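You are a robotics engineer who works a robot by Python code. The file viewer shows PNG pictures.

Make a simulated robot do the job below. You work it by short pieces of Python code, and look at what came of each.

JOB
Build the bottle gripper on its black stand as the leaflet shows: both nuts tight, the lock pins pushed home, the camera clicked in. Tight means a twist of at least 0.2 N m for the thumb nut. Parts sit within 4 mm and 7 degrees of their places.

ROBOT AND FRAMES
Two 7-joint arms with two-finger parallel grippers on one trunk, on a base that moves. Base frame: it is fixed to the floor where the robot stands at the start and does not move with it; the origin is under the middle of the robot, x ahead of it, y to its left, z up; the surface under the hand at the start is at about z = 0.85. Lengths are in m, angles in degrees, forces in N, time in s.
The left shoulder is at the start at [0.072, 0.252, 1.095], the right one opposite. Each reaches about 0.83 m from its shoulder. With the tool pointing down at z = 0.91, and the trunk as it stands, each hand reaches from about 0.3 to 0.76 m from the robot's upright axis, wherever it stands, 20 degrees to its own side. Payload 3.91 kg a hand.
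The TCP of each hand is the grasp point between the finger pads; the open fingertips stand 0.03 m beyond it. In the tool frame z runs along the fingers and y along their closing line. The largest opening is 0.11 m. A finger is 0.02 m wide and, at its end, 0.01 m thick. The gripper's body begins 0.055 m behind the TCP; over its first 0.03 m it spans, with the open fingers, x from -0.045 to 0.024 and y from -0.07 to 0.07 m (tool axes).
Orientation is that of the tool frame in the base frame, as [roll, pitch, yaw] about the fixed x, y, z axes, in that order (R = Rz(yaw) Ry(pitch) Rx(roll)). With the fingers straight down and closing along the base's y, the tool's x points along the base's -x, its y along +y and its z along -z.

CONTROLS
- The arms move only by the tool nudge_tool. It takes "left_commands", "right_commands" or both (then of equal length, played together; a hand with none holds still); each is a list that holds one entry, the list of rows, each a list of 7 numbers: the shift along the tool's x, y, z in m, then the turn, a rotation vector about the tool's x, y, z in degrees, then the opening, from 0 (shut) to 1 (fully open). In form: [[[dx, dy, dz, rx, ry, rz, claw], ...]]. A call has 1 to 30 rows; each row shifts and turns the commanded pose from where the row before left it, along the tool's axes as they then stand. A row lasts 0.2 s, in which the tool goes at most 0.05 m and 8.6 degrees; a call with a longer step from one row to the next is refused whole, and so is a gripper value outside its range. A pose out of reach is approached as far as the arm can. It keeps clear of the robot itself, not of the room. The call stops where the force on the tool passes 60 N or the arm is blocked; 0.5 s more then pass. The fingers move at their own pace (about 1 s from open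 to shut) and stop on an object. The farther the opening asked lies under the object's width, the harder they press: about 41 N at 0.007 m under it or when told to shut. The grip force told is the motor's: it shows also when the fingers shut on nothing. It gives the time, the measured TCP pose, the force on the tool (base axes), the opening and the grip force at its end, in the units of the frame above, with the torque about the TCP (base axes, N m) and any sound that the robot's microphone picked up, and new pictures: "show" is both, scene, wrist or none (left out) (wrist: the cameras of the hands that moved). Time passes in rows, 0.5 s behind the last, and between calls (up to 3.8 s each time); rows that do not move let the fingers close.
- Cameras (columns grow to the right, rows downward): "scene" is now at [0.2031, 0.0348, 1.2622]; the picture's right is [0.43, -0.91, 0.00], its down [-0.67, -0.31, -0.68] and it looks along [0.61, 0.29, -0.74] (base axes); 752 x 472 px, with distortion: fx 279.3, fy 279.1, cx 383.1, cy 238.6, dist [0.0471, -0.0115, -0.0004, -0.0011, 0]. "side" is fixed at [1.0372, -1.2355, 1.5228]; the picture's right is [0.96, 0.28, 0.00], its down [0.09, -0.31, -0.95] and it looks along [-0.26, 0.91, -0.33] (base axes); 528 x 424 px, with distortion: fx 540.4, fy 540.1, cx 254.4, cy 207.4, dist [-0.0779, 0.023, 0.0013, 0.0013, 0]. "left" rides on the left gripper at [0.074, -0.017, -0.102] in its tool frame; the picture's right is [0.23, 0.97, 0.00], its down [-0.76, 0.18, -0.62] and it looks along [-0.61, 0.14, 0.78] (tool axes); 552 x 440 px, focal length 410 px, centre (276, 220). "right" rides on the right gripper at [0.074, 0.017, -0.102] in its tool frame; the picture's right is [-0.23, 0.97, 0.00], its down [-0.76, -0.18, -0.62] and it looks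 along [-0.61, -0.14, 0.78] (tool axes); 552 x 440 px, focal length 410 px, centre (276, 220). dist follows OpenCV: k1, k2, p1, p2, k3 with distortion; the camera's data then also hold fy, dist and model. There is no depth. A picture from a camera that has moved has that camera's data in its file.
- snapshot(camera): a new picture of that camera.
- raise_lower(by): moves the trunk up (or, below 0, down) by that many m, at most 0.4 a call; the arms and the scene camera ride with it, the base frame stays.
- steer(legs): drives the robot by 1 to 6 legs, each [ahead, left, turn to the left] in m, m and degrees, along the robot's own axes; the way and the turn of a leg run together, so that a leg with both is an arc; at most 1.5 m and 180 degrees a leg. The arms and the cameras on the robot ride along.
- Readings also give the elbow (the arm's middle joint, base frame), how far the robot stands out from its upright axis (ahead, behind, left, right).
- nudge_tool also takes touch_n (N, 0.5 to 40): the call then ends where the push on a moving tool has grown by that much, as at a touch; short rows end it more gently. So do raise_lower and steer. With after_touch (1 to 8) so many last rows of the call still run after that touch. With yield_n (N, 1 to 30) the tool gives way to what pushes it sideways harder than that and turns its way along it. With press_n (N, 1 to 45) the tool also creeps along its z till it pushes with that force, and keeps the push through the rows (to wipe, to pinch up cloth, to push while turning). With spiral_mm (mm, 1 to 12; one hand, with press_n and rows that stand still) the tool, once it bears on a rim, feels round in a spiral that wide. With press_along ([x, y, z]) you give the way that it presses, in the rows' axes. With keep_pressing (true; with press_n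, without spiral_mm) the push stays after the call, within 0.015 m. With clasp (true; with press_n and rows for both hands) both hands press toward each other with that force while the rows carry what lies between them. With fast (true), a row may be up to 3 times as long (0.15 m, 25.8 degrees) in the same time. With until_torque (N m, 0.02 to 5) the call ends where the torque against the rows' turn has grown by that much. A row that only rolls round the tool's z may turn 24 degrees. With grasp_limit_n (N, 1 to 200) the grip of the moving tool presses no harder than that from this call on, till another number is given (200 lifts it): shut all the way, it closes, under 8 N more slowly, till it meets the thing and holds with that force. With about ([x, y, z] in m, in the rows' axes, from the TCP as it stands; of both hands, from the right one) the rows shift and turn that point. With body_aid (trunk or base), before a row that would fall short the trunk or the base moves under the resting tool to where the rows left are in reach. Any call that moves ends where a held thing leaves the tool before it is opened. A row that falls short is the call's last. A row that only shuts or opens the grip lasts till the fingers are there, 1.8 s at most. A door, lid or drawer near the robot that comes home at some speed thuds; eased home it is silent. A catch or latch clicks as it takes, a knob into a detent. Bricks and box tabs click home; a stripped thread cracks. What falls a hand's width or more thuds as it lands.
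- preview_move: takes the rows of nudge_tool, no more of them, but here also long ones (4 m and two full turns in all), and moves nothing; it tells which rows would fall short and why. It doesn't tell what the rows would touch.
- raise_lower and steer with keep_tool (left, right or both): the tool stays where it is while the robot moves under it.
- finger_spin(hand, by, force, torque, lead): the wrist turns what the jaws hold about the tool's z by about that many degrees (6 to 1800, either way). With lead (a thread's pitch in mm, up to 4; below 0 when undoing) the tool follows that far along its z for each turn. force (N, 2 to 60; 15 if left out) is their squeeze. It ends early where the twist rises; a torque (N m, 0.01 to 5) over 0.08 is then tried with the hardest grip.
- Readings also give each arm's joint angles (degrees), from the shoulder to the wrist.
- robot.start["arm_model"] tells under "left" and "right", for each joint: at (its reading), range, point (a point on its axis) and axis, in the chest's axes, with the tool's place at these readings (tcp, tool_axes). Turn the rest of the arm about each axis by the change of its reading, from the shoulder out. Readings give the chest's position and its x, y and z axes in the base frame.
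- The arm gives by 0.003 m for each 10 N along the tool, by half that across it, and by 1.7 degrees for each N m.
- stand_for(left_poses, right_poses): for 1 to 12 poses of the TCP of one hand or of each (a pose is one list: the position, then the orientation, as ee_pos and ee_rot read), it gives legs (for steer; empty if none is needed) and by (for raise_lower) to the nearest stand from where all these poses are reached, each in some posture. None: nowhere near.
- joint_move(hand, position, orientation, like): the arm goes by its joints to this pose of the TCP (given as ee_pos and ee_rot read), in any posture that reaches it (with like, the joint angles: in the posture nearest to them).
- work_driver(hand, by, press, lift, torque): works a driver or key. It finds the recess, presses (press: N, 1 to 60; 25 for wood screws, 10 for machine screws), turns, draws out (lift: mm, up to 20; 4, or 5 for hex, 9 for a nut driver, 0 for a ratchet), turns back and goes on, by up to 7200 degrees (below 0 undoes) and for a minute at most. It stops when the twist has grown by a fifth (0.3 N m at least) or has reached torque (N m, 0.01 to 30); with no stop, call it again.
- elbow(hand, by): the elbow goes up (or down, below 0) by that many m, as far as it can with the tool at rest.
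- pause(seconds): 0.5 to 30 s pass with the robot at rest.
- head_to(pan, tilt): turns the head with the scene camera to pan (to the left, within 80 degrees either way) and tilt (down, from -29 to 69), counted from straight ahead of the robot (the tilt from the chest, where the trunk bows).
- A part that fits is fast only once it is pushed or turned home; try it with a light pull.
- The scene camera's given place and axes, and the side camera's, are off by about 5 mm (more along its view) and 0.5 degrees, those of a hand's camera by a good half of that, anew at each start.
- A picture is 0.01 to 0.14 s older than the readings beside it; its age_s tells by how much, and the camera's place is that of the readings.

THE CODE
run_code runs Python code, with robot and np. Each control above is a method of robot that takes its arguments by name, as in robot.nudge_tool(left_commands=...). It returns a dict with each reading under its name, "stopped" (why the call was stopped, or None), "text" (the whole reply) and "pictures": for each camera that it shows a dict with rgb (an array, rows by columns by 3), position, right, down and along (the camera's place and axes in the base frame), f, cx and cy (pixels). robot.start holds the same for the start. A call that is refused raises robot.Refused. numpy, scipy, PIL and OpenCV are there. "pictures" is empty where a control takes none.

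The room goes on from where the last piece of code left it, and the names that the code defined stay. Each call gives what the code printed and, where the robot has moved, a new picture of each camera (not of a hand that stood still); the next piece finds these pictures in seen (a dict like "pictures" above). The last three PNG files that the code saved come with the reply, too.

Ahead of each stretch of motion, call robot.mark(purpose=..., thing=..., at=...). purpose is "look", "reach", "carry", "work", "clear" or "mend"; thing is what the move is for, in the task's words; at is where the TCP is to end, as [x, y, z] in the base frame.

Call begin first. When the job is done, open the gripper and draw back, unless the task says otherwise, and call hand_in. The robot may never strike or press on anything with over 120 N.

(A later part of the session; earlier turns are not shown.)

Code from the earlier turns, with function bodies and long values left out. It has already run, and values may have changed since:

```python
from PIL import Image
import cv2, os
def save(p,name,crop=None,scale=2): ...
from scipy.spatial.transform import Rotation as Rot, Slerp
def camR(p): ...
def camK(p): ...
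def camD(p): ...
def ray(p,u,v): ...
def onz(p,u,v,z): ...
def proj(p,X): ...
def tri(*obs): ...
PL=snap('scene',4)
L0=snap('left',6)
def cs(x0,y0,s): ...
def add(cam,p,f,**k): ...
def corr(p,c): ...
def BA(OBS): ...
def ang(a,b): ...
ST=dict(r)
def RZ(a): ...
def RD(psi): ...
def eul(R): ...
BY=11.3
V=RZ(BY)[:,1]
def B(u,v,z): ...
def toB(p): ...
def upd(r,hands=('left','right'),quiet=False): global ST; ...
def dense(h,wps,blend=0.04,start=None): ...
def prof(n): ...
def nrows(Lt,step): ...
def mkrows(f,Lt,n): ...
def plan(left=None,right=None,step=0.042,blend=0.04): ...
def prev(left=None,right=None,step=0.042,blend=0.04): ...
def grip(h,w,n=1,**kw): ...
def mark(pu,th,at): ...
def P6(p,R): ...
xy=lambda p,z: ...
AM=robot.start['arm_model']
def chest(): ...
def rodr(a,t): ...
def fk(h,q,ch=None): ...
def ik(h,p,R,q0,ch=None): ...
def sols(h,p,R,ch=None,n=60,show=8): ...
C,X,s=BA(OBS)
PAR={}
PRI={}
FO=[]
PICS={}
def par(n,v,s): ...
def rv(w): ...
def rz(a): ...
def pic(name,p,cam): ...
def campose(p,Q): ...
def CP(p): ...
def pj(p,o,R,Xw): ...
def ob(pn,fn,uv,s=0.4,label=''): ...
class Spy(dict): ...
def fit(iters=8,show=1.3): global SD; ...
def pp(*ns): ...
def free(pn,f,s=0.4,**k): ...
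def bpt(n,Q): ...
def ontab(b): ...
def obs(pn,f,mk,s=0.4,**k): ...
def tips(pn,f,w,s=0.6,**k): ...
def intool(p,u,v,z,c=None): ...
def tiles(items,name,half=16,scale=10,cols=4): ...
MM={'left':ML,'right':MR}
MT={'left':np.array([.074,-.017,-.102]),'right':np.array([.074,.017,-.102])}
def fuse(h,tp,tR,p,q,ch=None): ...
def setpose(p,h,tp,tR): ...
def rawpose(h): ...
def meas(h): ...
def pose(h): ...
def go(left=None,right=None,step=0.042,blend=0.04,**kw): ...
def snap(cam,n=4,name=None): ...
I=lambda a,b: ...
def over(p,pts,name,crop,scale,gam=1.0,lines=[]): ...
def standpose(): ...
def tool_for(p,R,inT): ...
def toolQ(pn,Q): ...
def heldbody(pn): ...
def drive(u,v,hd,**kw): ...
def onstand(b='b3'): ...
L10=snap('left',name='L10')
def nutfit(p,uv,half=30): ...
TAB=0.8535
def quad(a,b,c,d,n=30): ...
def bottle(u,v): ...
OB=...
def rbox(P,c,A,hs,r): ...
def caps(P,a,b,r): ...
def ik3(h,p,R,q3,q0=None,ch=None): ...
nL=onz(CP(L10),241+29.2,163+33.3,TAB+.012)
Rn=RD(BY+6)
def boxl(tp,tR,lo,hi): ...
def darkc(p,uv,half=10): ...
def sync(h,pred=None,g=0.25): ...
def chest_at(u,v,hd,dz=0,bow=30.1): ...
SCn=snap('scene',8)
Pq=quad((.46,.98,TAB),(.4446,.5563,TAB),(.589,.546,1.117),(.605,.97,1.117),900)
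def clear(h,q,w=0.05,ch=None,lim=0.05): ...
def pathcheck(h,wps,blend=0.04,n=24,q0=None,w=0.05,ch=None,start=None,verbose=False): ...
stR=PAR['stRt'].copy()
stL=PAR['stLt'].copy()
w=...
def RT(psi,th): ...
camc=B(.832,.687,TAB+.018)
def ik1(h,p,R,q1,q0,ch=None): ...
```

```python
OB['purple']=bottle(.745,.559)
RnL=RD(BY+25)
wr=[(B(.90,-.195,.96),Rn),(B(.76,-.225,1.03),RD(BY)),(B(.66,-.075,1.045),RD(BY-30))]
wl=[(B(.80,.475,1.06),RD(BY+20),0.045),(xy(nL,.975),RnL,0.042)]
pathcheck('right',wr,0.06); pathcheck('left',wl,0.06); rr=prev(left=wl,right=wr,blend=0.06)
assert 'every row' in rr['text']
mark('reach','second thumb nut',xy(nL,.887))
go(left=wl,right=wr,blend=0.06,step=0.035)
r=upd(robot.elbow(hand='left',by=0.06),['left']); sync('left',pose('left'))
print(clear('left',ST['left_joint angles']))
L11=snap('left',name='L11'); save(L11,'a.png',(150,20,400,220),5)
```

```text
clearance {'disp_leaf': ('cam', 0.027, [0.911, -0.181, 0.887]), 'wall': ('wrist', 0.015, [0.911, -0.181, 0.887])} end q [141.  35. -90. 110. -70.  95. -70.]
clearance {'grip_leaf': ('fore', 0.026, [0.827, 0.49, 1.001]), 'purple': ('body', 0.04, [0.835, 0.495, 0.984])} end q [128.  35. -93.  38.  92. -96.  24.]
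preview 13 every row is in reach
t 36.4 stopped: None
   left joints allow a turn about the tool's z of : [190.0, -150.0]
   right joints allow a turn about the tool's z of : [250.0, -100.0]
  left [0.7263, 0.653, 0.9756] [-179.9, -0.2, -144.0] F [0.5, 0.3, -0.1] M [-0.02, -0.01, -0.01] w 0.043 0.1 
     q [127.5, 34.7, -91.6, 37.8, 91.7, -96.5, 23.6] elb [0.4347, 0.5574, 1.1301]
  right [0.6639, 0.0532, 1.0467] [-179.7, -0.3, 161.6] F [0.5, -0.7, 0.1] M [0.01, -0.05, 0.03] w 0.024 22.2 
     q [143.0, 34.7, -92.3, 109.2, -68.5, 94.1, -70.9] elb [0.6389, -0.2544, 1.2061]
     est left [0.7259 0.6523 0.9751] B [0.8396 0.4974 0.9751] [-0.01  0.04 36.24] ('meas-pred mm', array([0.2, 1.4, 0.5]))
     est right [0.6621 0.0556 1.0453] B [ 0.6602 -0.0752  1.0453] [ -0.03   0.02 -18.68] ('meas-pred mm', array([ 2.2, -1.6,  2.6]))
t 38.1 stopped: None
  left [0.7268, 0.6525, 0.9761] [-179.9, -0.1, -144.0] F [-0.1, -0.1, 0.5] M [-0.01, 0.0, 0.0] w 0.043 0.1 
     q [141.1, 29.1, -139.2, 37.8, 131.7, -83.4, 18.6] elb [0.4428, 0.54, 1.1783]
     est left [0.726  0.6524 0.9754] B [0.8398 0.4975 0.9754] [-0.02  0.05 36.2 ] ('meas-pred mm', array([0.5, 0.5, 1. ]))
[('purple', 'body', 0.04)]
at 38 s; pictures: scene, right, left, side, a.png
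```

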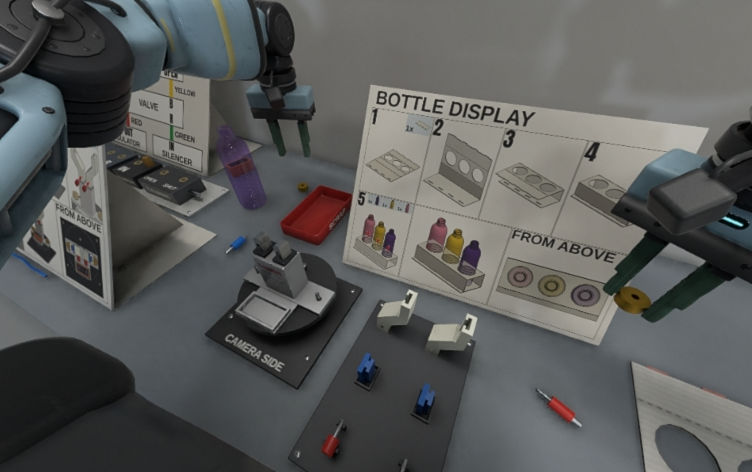

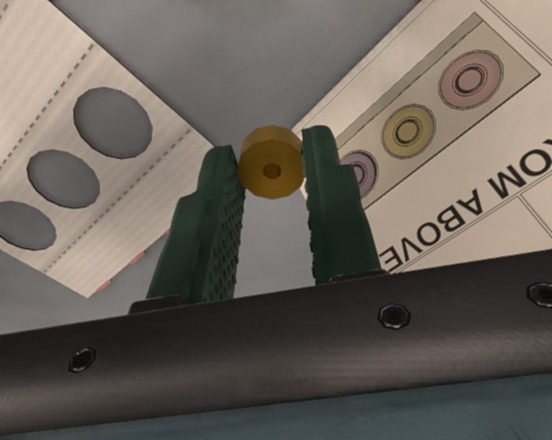

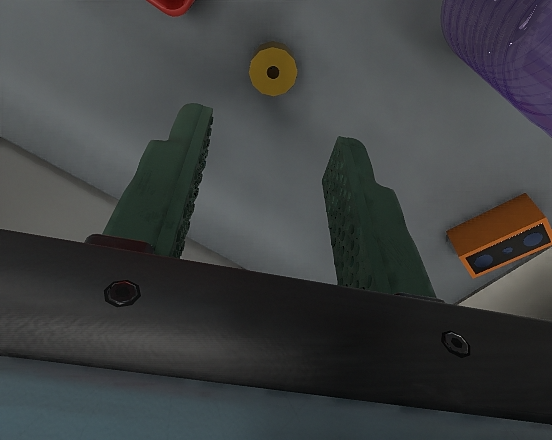

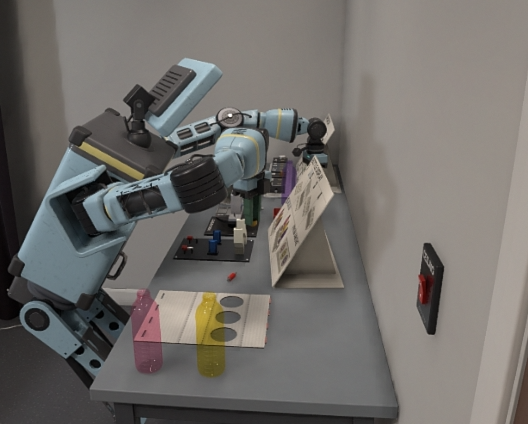

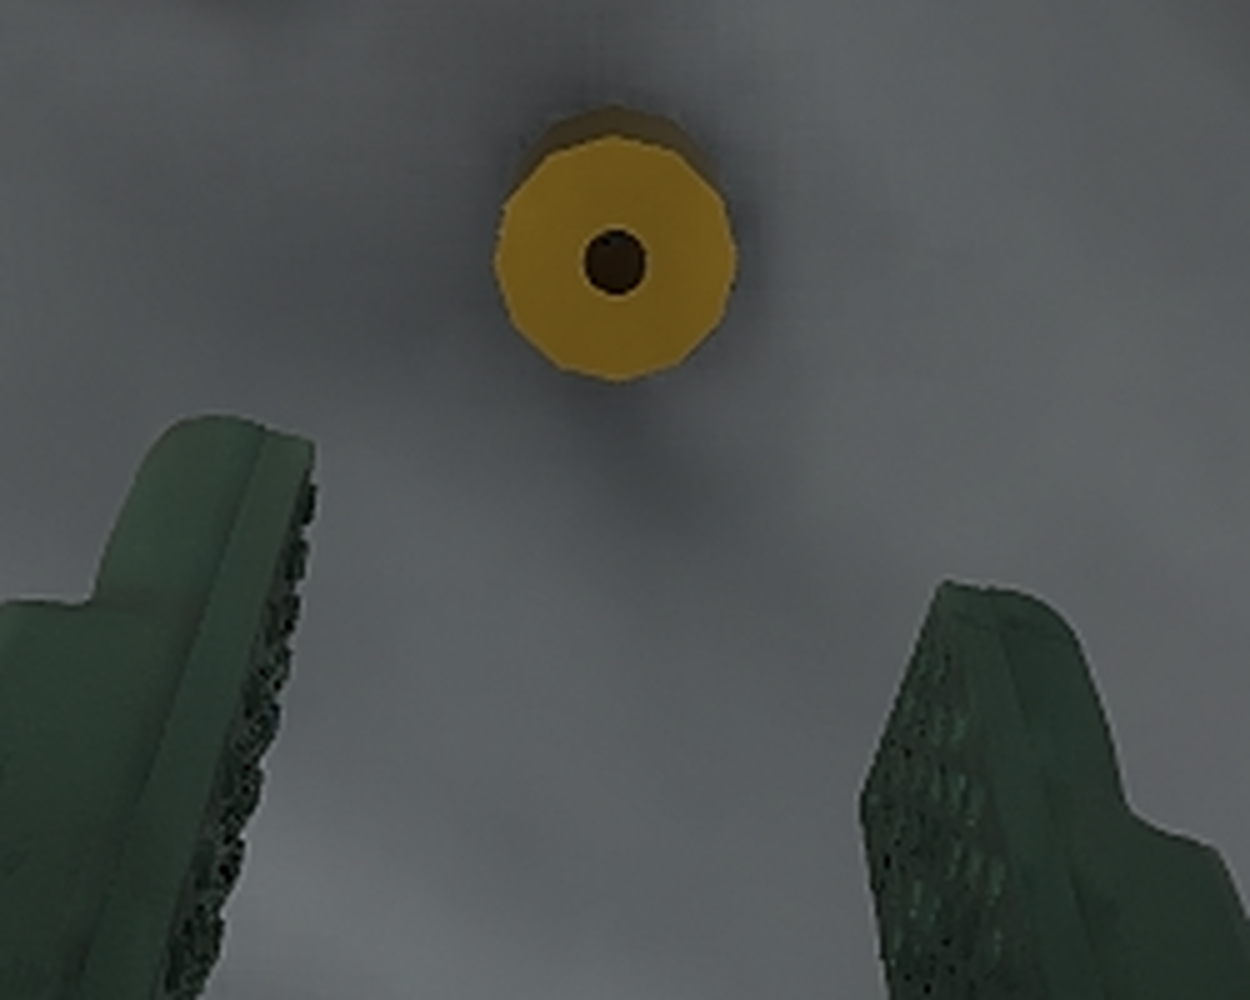

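```python
X['nLt']=nL.copy(); free('L11',cs(150,20,5),.3,nLt=(615,262)); free('L10',I,.3,nLt=(270.2,196.3)); free('SC6',I,.4,nLt=(302.6,185.3))
ob(None,lambda Q:[Q['nLt'][2]-Q['nRt'][2],(Q['nLt'][2]-Q['tab'][0]-.012)/3],[0],0.0001,'nuth')
tips('L11',cs(150,20,5),.043,nm=(316,442),np=(942,579),fp=(860,803))
FO[:]=[o for o in FO if not(o[0]=='L9' and o[4].startswith('tip'))]
fit(); pp('Cleft','nLt','tab'); print(PAR['nLt']-toolQ('L11',PAR)[0])
tgt=xy(PAR['nLt'],PAR['tab'][0]+0.034)
go(left=[(xy(tgt,.925),RnL,0.038)],step=0.018)
c=clear('left',ST['left_joint angles']); print(c)
L12=snap('left',name='L12'); uv=darkc(L12,proj(CP(L12),PAR['nLt']),12); print(uv,proj(CP(L12),PAR['nLt']))
free('L12',I,.3,nLt=uv); fit(); print(PAR['nLt']-toolQ('L12',PAR)[0])
if ST['left_joint angles'][2]<-130 and np.linalg.norm(np.array(uv)-proj(CP(L12),PAR['nLt']))<2:
    tgt=xy(PAR['nLt'],PAR['tab'][0]+0.034)
    go(left=[(tgt,RnL,0.034)],step=0.014); print(clear('left',ST['left_joint angles']))
    L13=snap('left',name='L13'); uv=darkc(L13,proj(CP(L13),PAR['nLt']),15); print(uv,intool(L13,*uv,L13['tool'][0][2]-PAR['nLt'][2],CP(L13)))
save(L11,'a.png',(430,180,552,300),9)
```

```text
rms 0.81 bad: [('S0', 'tR', [-0.1, -1.7]), ('L5', 'tRFL', [1.4, 0.4]), ('L5', 'jRFR', [-1.0, -1.0]), ('SC4', 'fFR', [-0.9, -0.5])]
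  Cleft [ 0.0011  0.0038  0.0024 -0.0019  0.0039 -0.0058] +- [0.0001 0.0005 0.0007 0.0013 0.0009 0.0009]
  nLt [0.727  0.6535 0.8653] +- [0.0004 0.0004 0.0009]
  tab [0.8533] +- [0.0009]
[ 0.0007  0.0009 -0.1108]
t 39.4 stopped: None
   left joints allow a turn about the tool's z of : [190.0, -150.0]
  left [0.7266, 0.6554, 0.9243] [-179.9, -0.1, -143.4] F [0.2, 0.3, 0.7] M [-0.03, 0.0, -0.02] w 0.04 0.1 
     q [135.0, 31.4, -130.9, 38.7, 124.1, -80.6, 20.9] elb [0.4408, 0.5451, 1.1499]
     est left [0.727  0.6537 0.925 ] B [0.841  0.4986 0.925 ] [-0.    0.01 36.34] ('meas-pred mm', array([ 0. ,  1.8, -0.1]))
[('grip_leaf', 'fore', 0.04), ('purple', 'body', 0.029)]
(np.float64(270.06298432149936), np.float64(107.33290683005947)) [268.9074 108.2803]
rms 0.81 bad: [('S0', 'tR', [-0.1, -1.7]), ('L5', 'tRFL', [1.4, 0.4]), ('L5', 'jRFR', [-1.0, -1.0]), ('SC4', 'fFR', [-0.9, -0.5])]
[-0.0006 -0.0018 -0.0596]
t 40.8 stopped: None
   left joints allow a turn about the tool's z of : [190.0, -150.0]
  left [0.7264, 0.6542, 0.8869] [-179.9, -0.1, -143.4] F [0.9, -0.1, 0.1] M [0.0, 0.01, 0.01] w 0.0329 0.0 
     q [128.7, 33.4, -120.9, 39.6, 115.1, -79.5, 22.9] elb [0.4391, 0.5539, 1.123]
     est left [0.7266 0.6535 0.8873] B [0.8406 0.4984 0.8873] [-0.    0.02 36.37] ('meas-pred mm', array([ 0.1, -0.1, -0.1]))
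[('grip_leaf', 'fore', 0.03), ('purple', 'bulge', 0.014)]
(np.float64(269.76963085303663), np.float64(155.37059573481687)) [ 0.0004 -0.0005  0.0219]
at 41 s; pictures: scene, left, side, a.png
```

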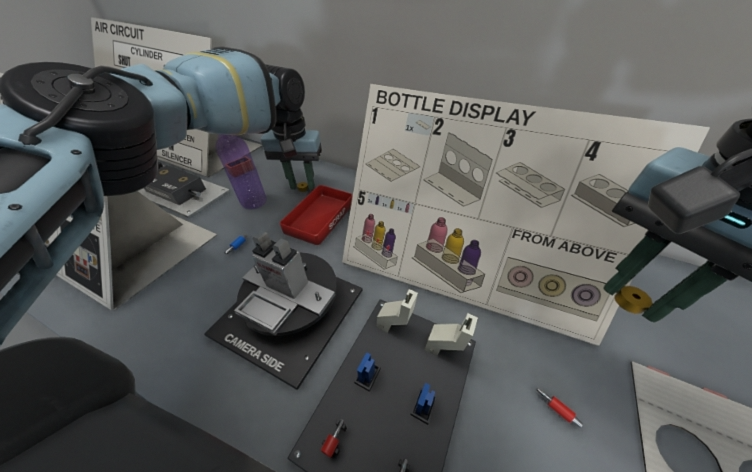

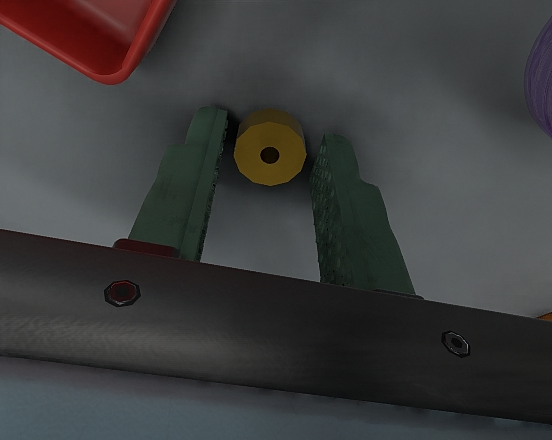

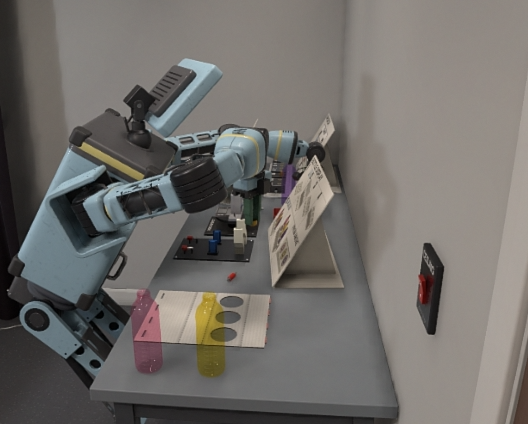

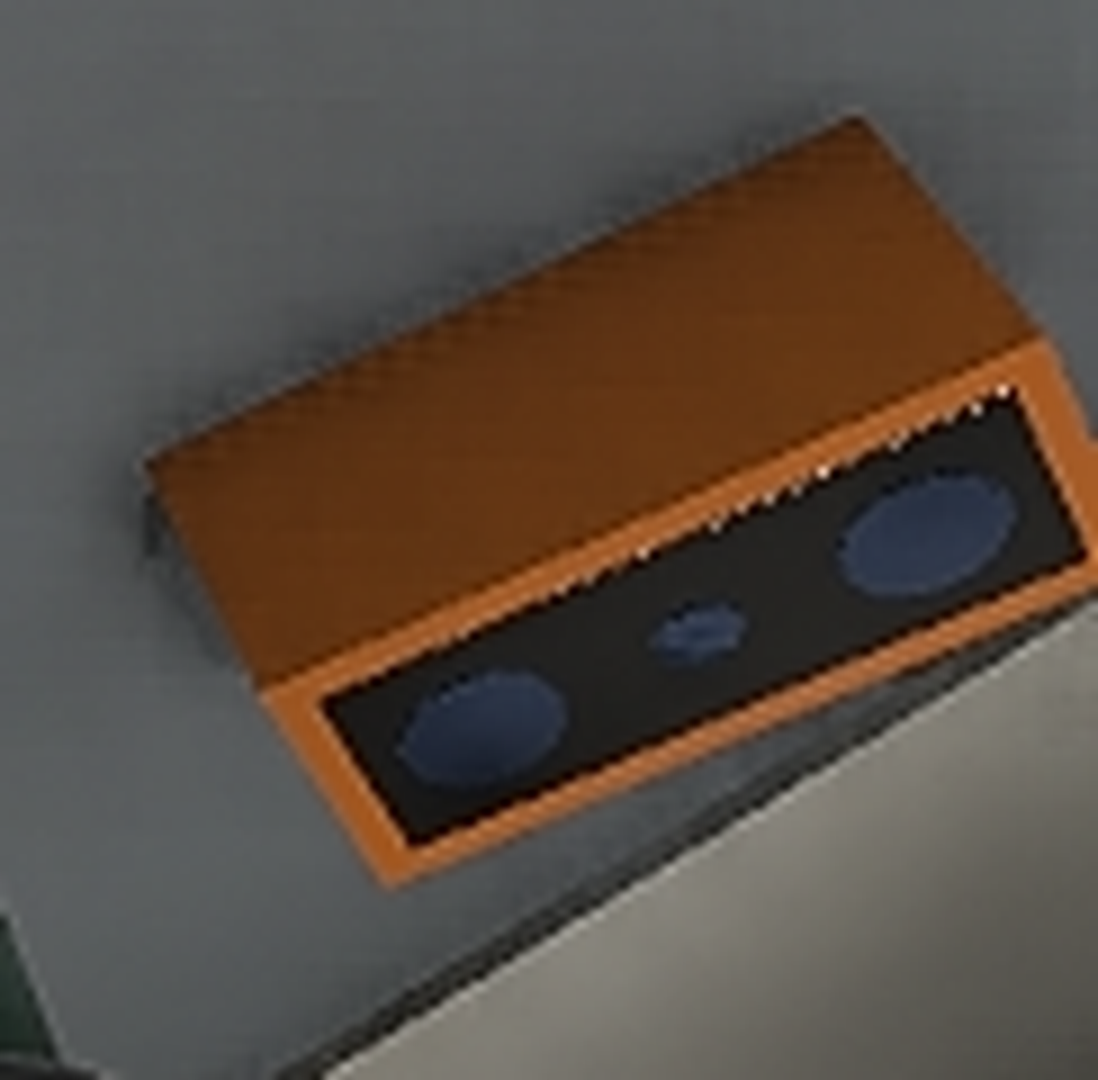

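```python
def pathcheck3(h,wps,q3,blend=0.04,n=24,w=0.05,ch=None,start=None):
    f,Lt=dense(h,wps,blend,start); q=np.array(ST[h+'_joint angles']); best={}
    for s in np.linspace(0,1,n):
        p,R,g=f(s*Lt); q2=ik3(h,p,R,q3,q,ch)
        if q2 is None: print('no ik',toB(p)); continue
        q=q2
        for nme,k,d in clear(h,q,w,ch):
            if nme not in best or d<best[nme][1]: best[nme]=(k,d,toB(p).round(3).tolist())
    print('clearance',q3,best,'end q',q.round(0)); return best
wl=[(B(.842,.49,1.02),RnL),(B(.78,.41,1.09),RD(BY+30)),(B(.64,.40,1.10),RD(BY+45))]
b=pathcheck3('left',wl,-90,0.04); rr=prev(left=wl)
if b.get('grip_leaf',(0,1))[1]>0.02 and 'every row' in rr['text']:
    grip('left',0.0,grasp_limit_n=25)
    L14=snap('left',name='L14'); uv=darkc(L14,(271,156),15); print(uv,intool(L14,*uv,0.022,CP(L14)))
    if 0.02<ST['left_grip_width']<0.027:
        mark('carry','second thumb nut',B(.64,.40,1.10))
        go(left=wl,step=0.035)
```

```text
clearance -90 {'grip_leaf': ('fore', 0.027, [0.841, 0.497, 0.905]), 'purple': ('bulge', 0.003, [0.841, 0.498, 0.887])} end q [ 147.   61.  -90.  103.  108. -110.   85.]
preview 12 every row is in reach
t 41.6 stopped: None
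   left_mean force : [0.02, -0.25, 0.07]
   right_mean force : [-0.34, 0.45, -0.33]
   left joints allow a turn about the tool's z of : [190.0, -150.0]
  left [0.7265, 0.6542, 0.8868] [-179.9, -0.1, -143.4] F [-0.4, -0.6, 0.2] M [0.01, -0.01, 0.0] w 0.0239 23.5 
     q [128.7, 33.4, -120.9, 39.6, 115.1, -79.5, 22.9] elb [0.4391, 0.5539, 1.123]
(np.float64(270.95415688399254), np.float64(155.6349708024803)) [ 0.0004 -0.      0.022 ]
t 44.8 stopped: None
   left joints allow a turn about the tool's z of : [260.0, -90.0]
  left [0.5482, 0.5168, 1.1006] [180.0, 0.3, -123.6] F [0.6, -0.2, -1.0] M [0.01, -0.04, 0.0] w 0.0239 23.0 
     q [158.2, 60.7, -104.7, 103.4, 112.1, -104.0, 83.9] elb [0.2747, 0.6308, 1.2069]
     est left [0.549  0.5176 1.1002] B [0.6398 0.4    1.1002] [ 0.01 -0.05 56.34] ('meas-pred mm', array([-0.7, -0.2,  0.9]))
at 45 s; pictures: scene, left, side
```

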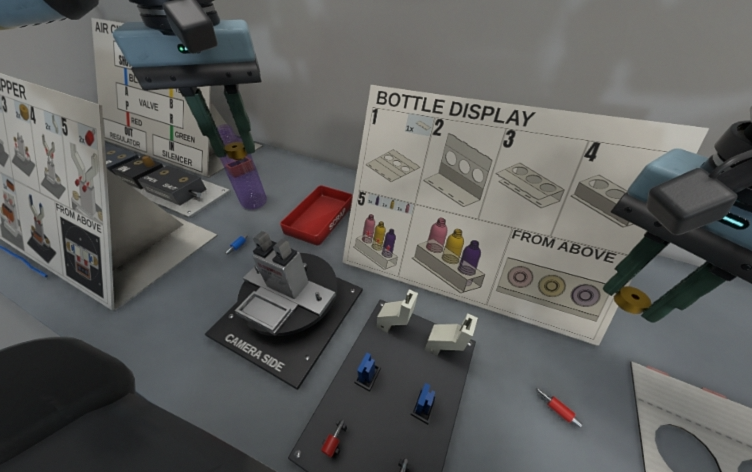

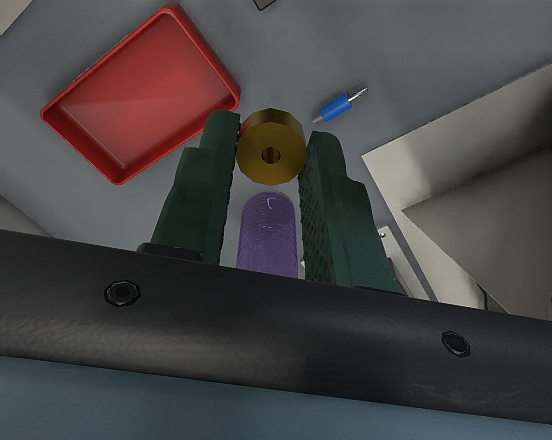

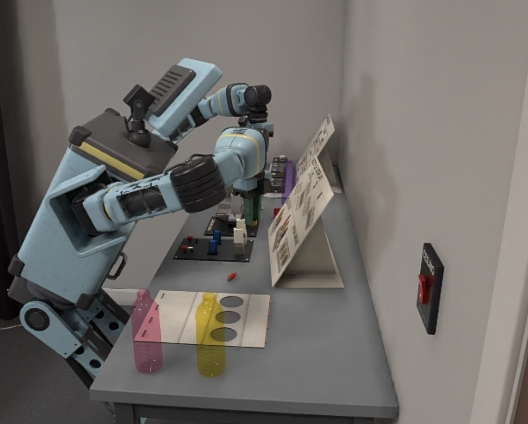

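```python
mark('carry','thumb nuts',B(.534,.09,1.045))
r=drive(0.09,0.22,11.3,keep_tool='left')
R6=snap('right',name='R6'); SC8=snap('scene',name='SC8')
w=[(B(.56,.20,1.035),RD(BY-45)),(xy(stR,0.995)-0.004*V,RD(BY-50))]
pathcheck('right',w); rr=prev(right=w+[(xy(stR,.95),RD(BY-60)),(xy(stR,.94),RD(BY-120))])
pts=[PAR[n] for n in('kFR','kBR','kBL','kFL','f1','f2','p1','p2','sFL','sFR','sBR','stLt','stRt')]
over(SC8,pts,'a.png',(300,150,650,420),4); over(R6,pts,'b.png',(0,0,552,330),2.7);
```

```text
t 50.2 stopped: None
  left [0.5506, 0.5175, 1.0988] [-179.9, 0.2, -123.8] F [0.4, 0.3, -0.3] M [-0.03, 0.0, -0.02] w 0.0239 23.8 
     q [151.1, 30.7, -103.4, 82.3, 115.4, -96.5, 95.0] elb [0.297, 0.6848, 1.2425]
  right [0.5093, 0.1919, 1.0465] [-179.6, -0.3, 157.2] F [-0.1, -0.1, -0.4] M [0.0, -0.02, -0.01] w 0.024 22.0 
     q [143.6, 34.7, -92.9, 109.1, -68.1, 93.7, -71.3] elb [0.4584, -0.1115, 1.2098]
base [0.0897 0.2189 0.    ] 11.2 chest [0.1458 0.2198 1.1033] [[0.8476, 0.1673, -0.5036], [-0.1937, 0.9811, -0.0001], [0.4941, 0.0977, 0.8639]]
     est left [0.5511 0.5182 1.0997] B [0.642  0.4001 1.0997] [-0.1  -0.23 56.2 ] 
     est right [0.5098 0.1923 1.0466] B [0.5376 0.0887 1.0466] [ -0.3    0.3  -22.87] 
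clearance {'asm': ('body', 0.043, [0.574, 0.25, 0.995])} end q [139.   7. -97.  87. -71.  86. -52.]
preview 17 every row is in reach
at 50 s; pictures: scene, right, side, a.png, b.png
```

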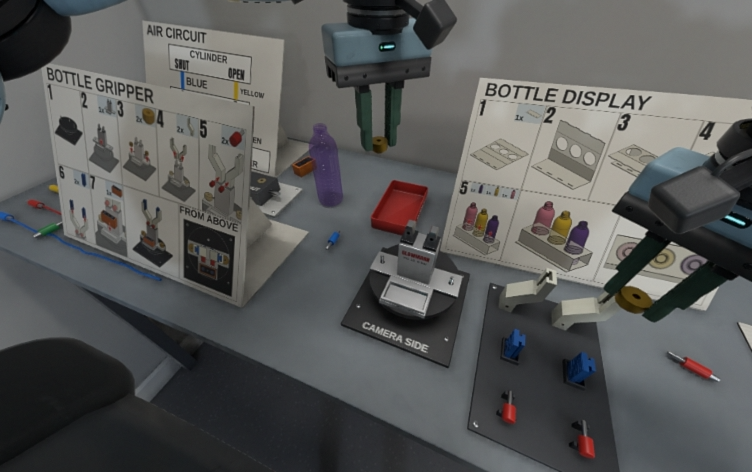

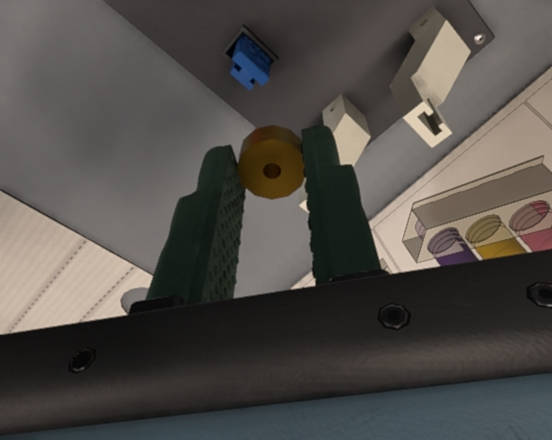

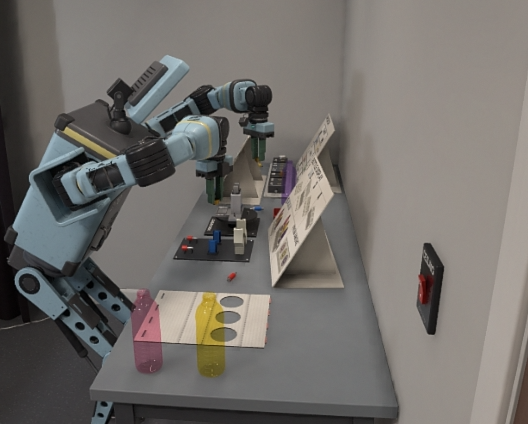

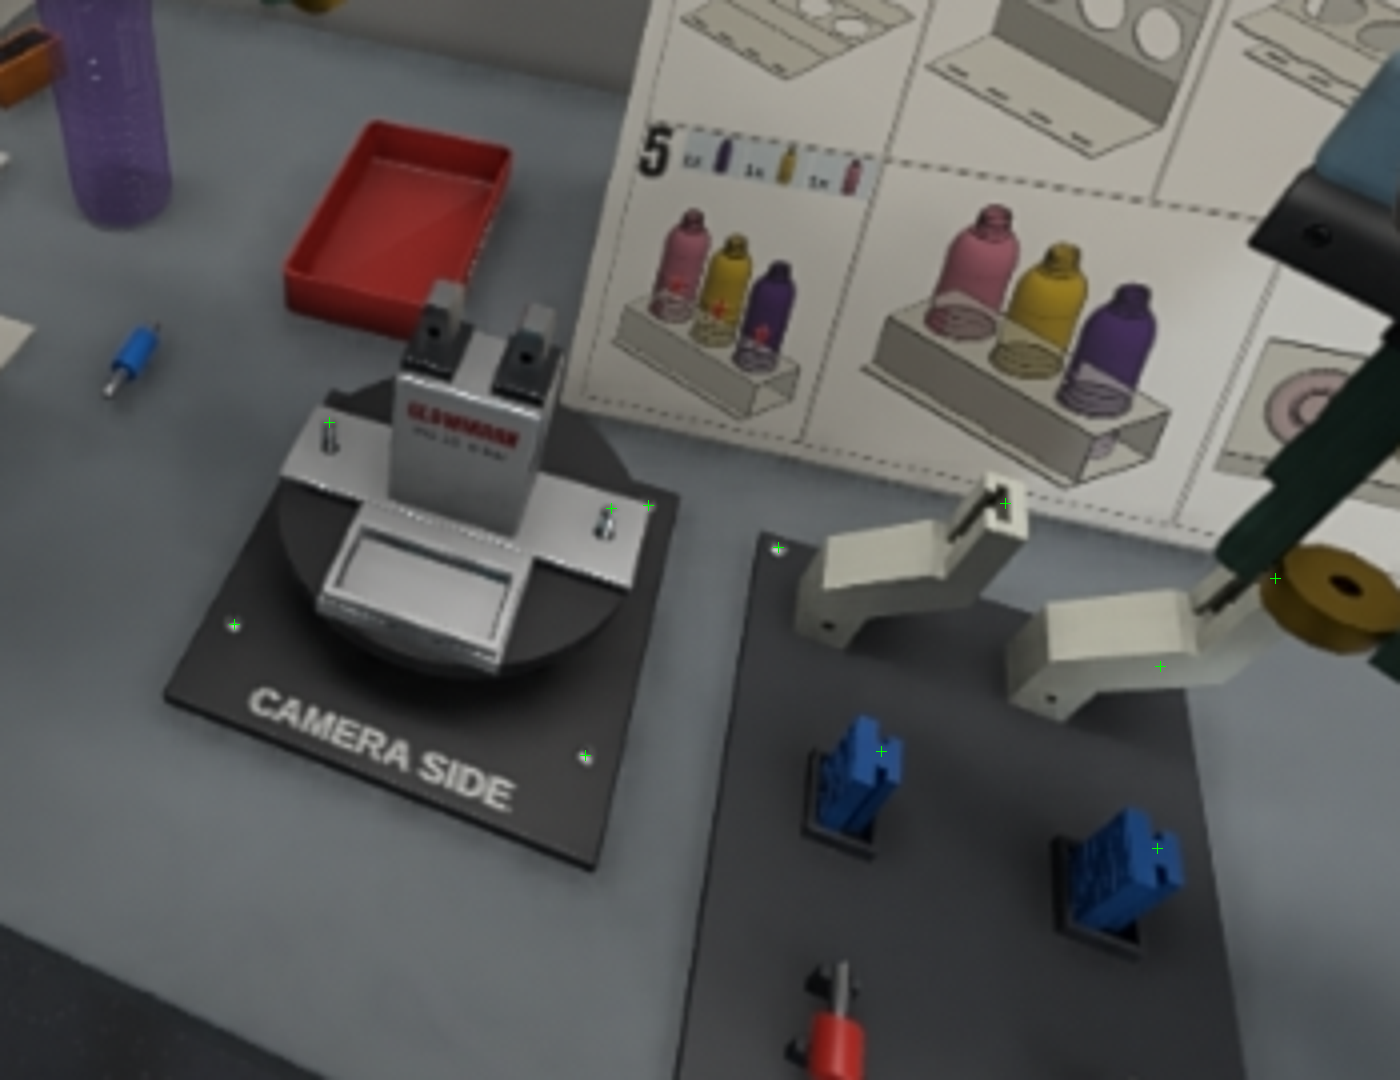

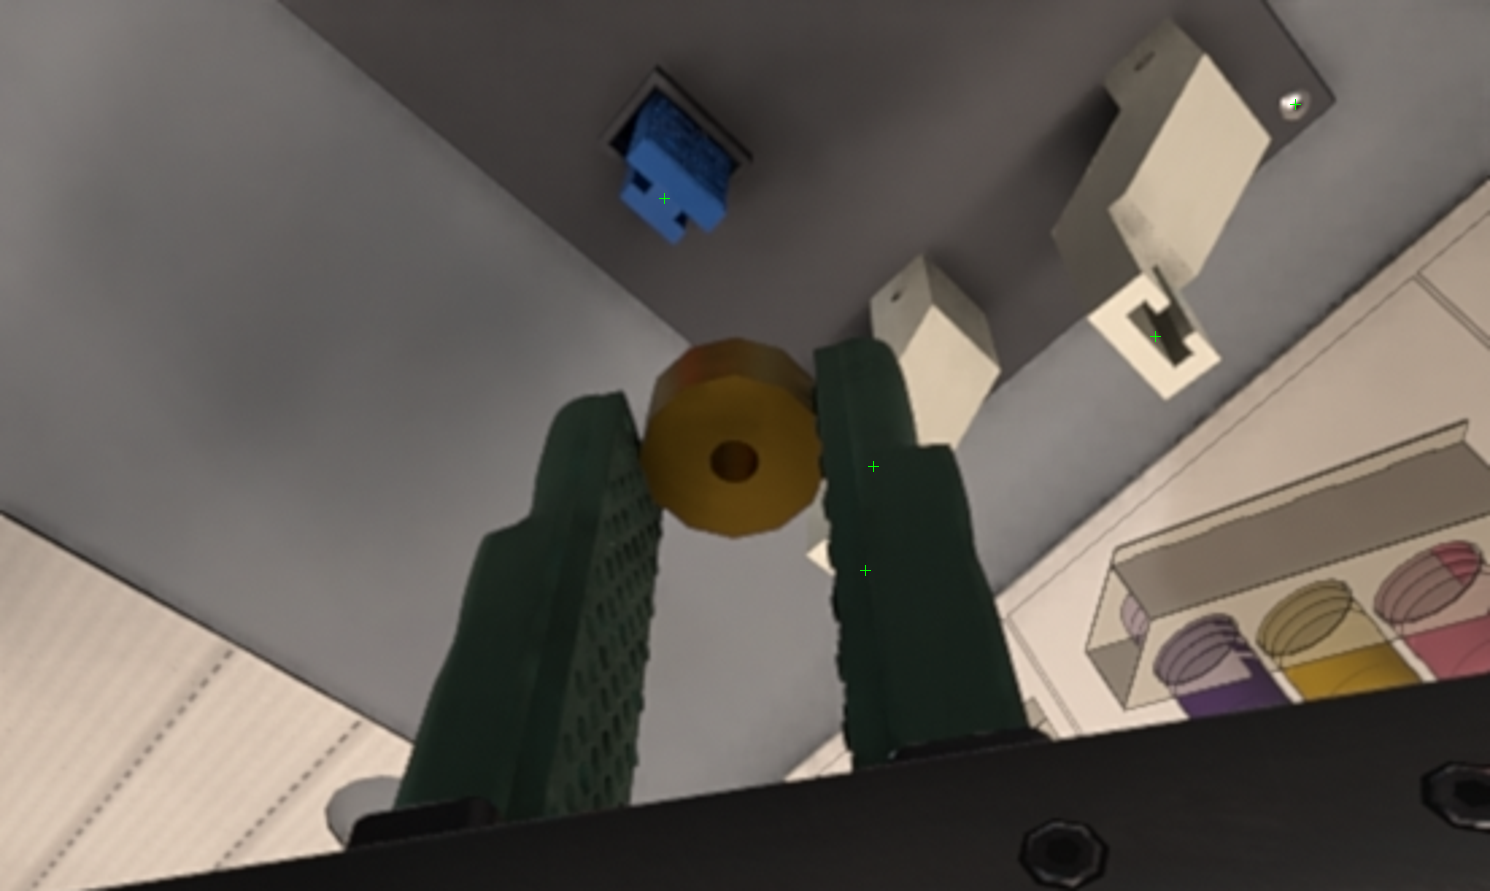

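```python
free('R6',cs(0,0,2.7),.5,kBL=(1294,104),f1=(1154,337))
free('SC8',cs(300,150,4),.4,sFL=(234,625),sFR=(585,757),kBL=(778,549),f1=(1003,503))
obs('SC8',cs(300,150,4),onstand(),.4,oL=(434,331),oR=(526,357))
SCn=SC8; uv=proj(CP(SCn),Pq).reshape(900,900,2)[::-1].astype(np.float32)-.5
Image.fromarray(cv2.remap(SCn['rgb'],uv[...,0],uv[...,1],cv2.INTER_CUBIC)).resize((1260,900)).save('c.png')
w=[(B(.56,.20,1.035),RD(BY-45)),(xy(stR,1.0),RD(BY-52))]; wl=[(B(.59,.44,1.085),RD(BY+55))]
pathcheck3('left',wl,-95)
mark('carry','thumb nut',xy(stR,0.95))
go(left=wl,right=w,step=0.03)
R7=snap('right',name='R7'); over(R7,[PAR['stRt']]+[onstand()(n)(PAR) for n in('hR','fFR','fBR','oR','jRFR','jRBR','tR')],'a.png',(140,0,420,220),5,0.7);
```

```text
clearance -95 {} end q [ 147.   43.  -95.   98.  111. -100.  112.]
t 52.3 stopped: None
   left joints allow a turn about the tool's z of : [280.0, -70.0]
   right joints allow a turn about the tool's z of : [250.0, -120.0]
  left [0.4918, 0.5481, 1.0837] [180.0, -0.1, -113.8] F [-0.5, 0.3, -1.0] M [-0.04, -0.01, -0.02] w 0.0239 23.2 
     q [153.7, 42.1, -104.3, 98.3, 115.4, -95.2, 109.3] elb [0.2509, 0.7392, 1.2327]
  right [0.5138, 0.3616, 1.0003] [179.9, -0.1, 139.4] F [1.1, 0.2, -0.7] M [0.01, 0.01, 0.01] w 0.024 22.0 
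     q [138.9, 6.3, -96.7, 85.4, -71.1, 86.9, -50.5] elb [0.48, 0.0533, 1.1946]
     est left [0.4923 0.5473 1.0849] B [0.59   0.4403 1.0849] [-0.01  0.02 66.29] ('meas-pred mm', array([-0.3,  1. , -0.5]))
     est right [0.5137 0.3615 1.0001] B [0.5745 0.2538 1.0001] [  0.03   0.04 -40.7 ] ('meas-pred mm', array([0.6, 0.2, 0.3]))
at 52 s; pictures: scene, right, left, side, c.png, a.png
```

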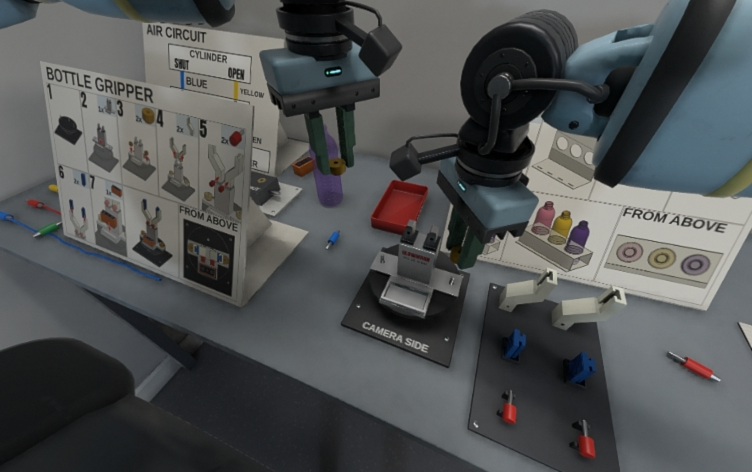

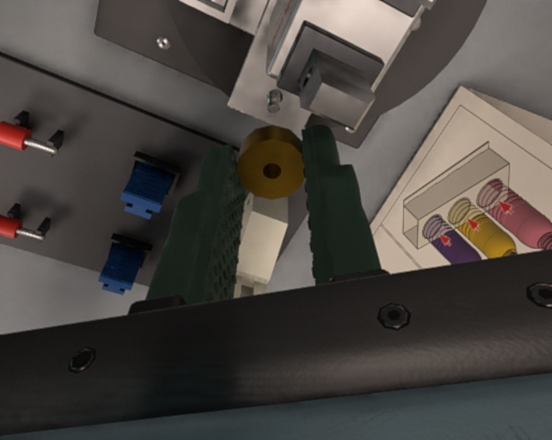

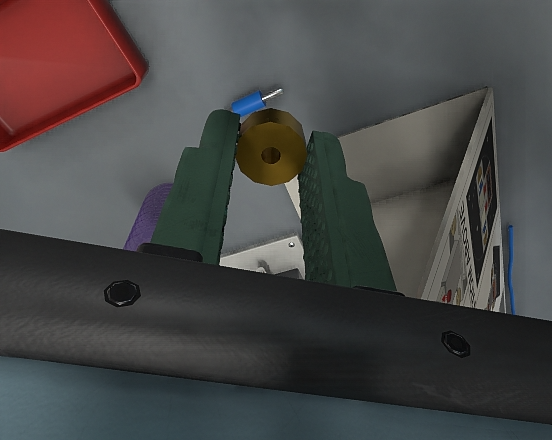

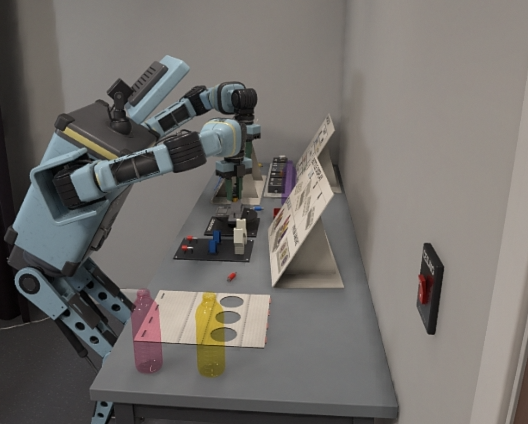

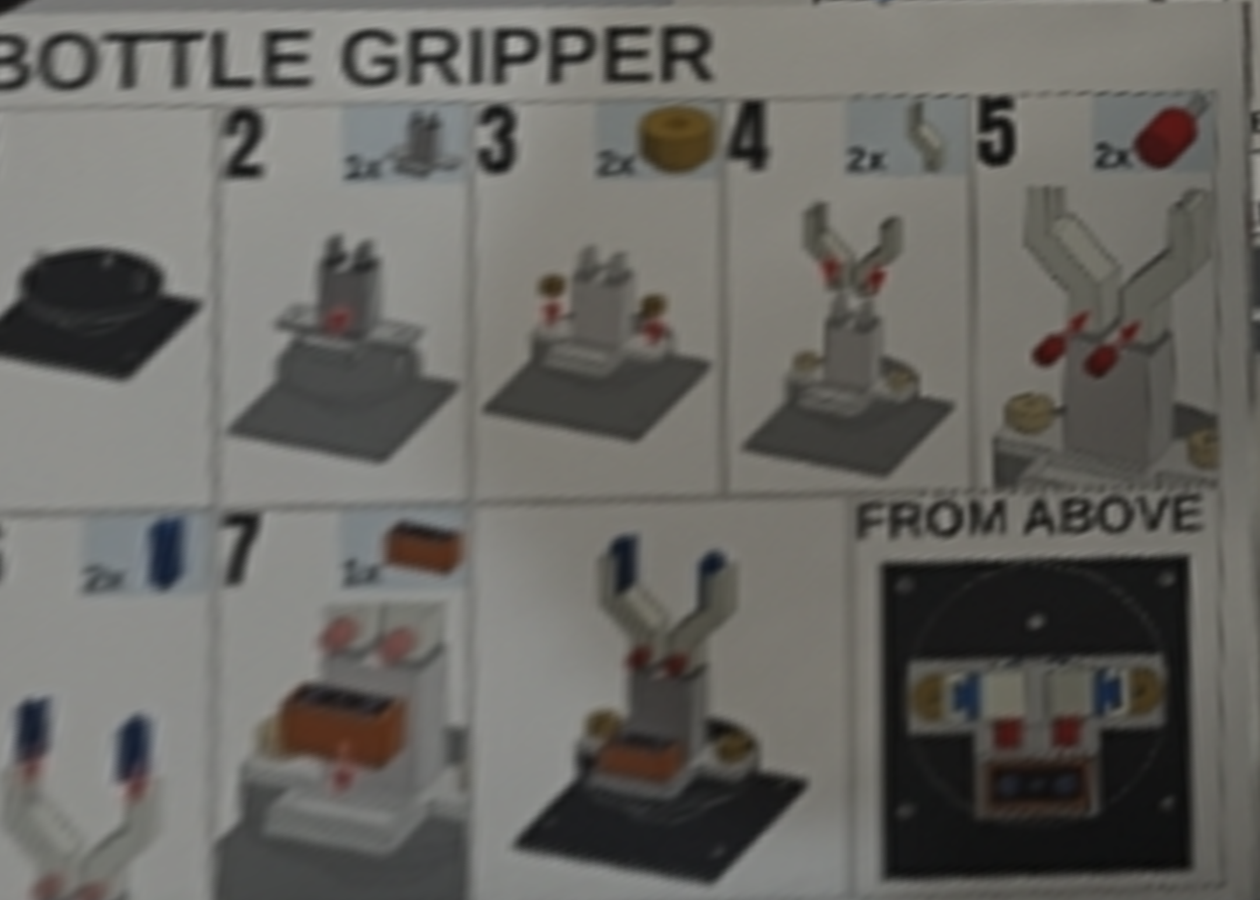

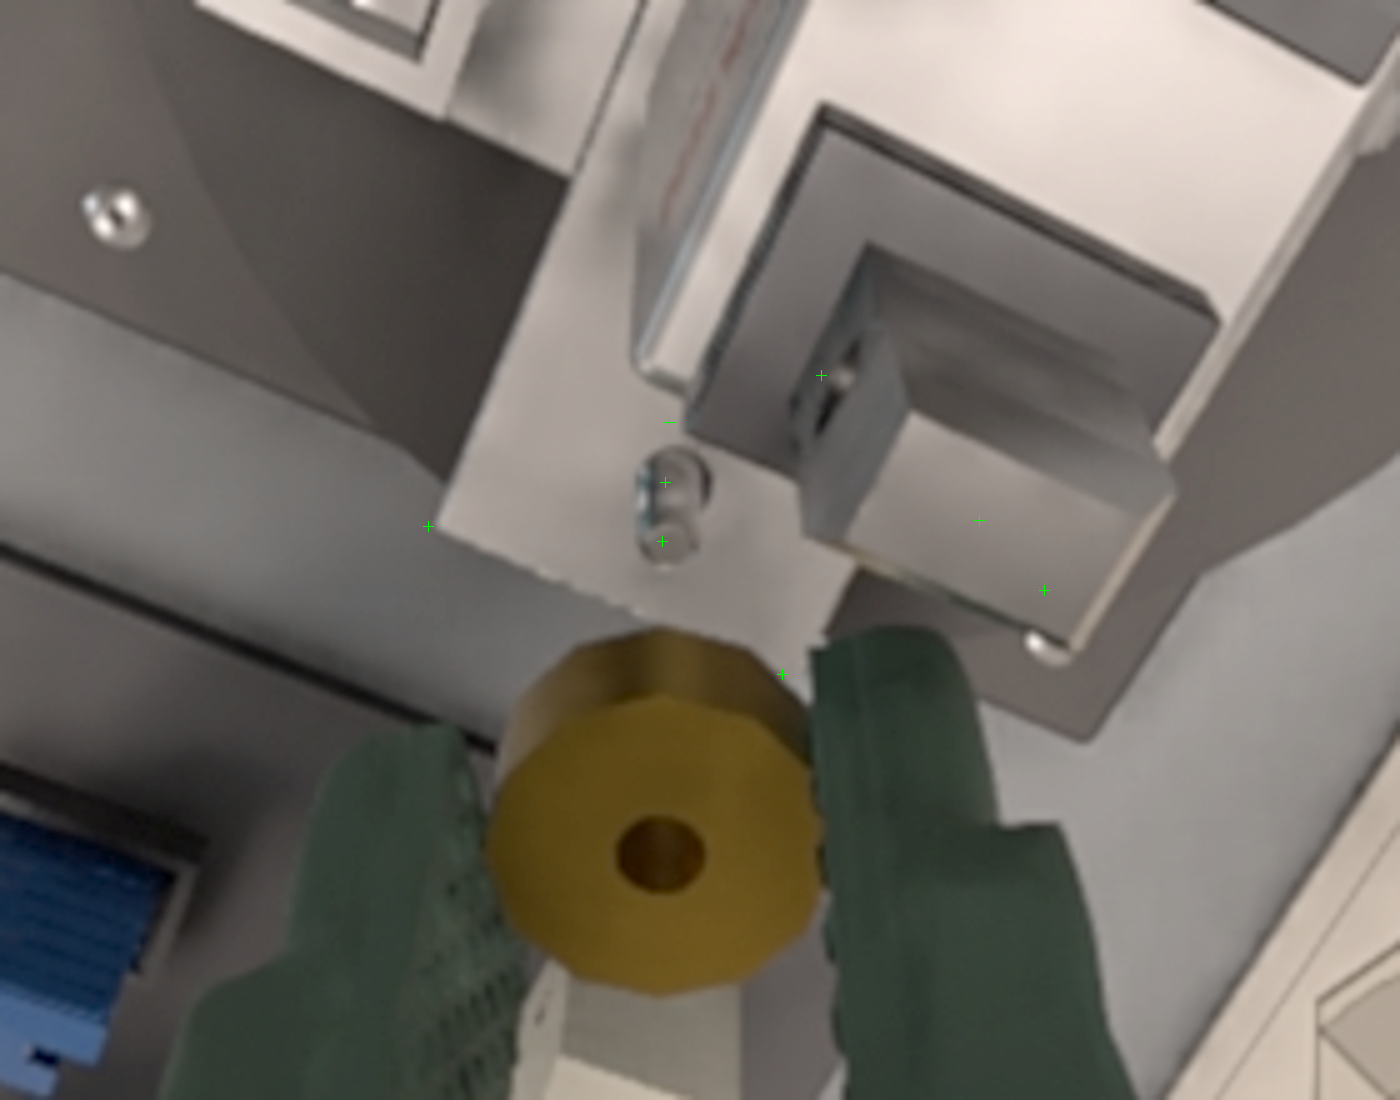

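```python
def pic(name,p,cam):
    p['cam']=cam; p['name']=name; PICS[name]=p; p['_R']=camR(p)
    if cam!='side': par('N'+name,np.zeros(6),np.array([.0006,.0006,.0005]+[.0013]*3))
for n in('R6','R7','SC8'): PRI['N'+n]=(np.zeros(6),np.array([.0006,.0006,.0005]+[.0013]*3))
f=cs(140,0,5)
obs('R7',f,onstand(),.5,fFR=(436,522),hR=(676,482),oR=(836,384),jRFR=(685,430),jRFL=(826,124),jRBL=(1219,324),tRFL=(912,410),tRFR=(845,541),tRBR=(1064,641),tRBL=(1146,512))
free('R7',f,.3,stRt=(667,541),sFR=(117,216))
fit(); pp('Cright','NR7','b3','stRt','BM')
tp,tR=toolQ('R7',PAR); Rc=dict(R7); Rc['tool']=(tp,tR); nin=intool(Rc,*f(661,853),.0218,CP(R7)); print('nut in tool',nin)
d=PAR['stRt']-(tp+tR@[nin[0],nin[1],0]); print(d)
p,R=pose('right'); R60=RD(BY-60)
mark('carry','thumb nut',xy(stR,0.947))
go(right=[(xy(p+d,0.964),R60)],step=0.014)
R8=snap('right',name='R8'); over(R8,[PAR['stRt']]+[onstand()(n)(PAR) for n in('hR','fFR','fBR','oR','jRFR','jRFL','jRBL','tRFL','tRFR')],'a.png',(140,0,480,280),4,0.7);
```

```text
rms 0.82 bad: [('S0', 'tR', [-0.1, -1.6]), ('L5', 'tRFL', [1.5, 0.4]), ('L5', 'jRFR', [-0.9, -1.0]), ('SC4', 'fFR', [-0.9, -0.4]), ('L9', 'stLt', [-1.1, -0.8])]
  Cright [ 0.0023  0.0004 -0.0018  0.0026 -0.0044 -0.0021] +- [0.0002 0.0005 0.0007 0.0013 0.0013 0.0015]
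  NR7 [-0.0008  0.0001  0.0004 -0.0005 -0.0004  0.0002] +- [0.0002 0.0003 0.0004 0.0011 0.0012 0.0012]
  b3 [ 0.5029  0.4162  0.9034 11.6988] +- [0.0003 0.0002 0.0009 0.1149]
  stRt [0.5136 0.3616 0.9239] +- [0.0003 0.0002 0.0008]
  BM [0.056  0.0196 0.0698 0.0049 0.008  0.016  0.0922 0.1032 0.0065 0.0036 0.0127 0.0092 0.081 ] +- [0.0001 0.0001 0.0001 0.0003 0.0001 0.     0.0004 0.0004 0.0001 0.     0.     0.     0.0004]
nut in tool [-0.0002  0.      0.0218]
[ 0.0002 -0.     -0.0768]
t 53.8 stopped: None
   right joints allow a turn about the tool's z of : [240.0, -130.0]
  right [0.5126, 0.3612, 0.9645] [179.8, 0.0, 131.1] F [0.0, -0.4, -0.4] M [0.0, -0.01, -0.03] w 0.024 21.3 
     q [136.5, 6.3, -99.4, 87.2, -73.5, 83.4, -41.2] elb [0.4824, 0.0553, 1.1827]
     est right [0.5137 0.3614 0.9641] B [0.5746 0.2537 0.9641] [  0.04   0.   -48.76] ('meas-pred mm', array([-0.5, -0.2,  0.5]))
at 54 s; pictures: scene, right, side, a.png
```

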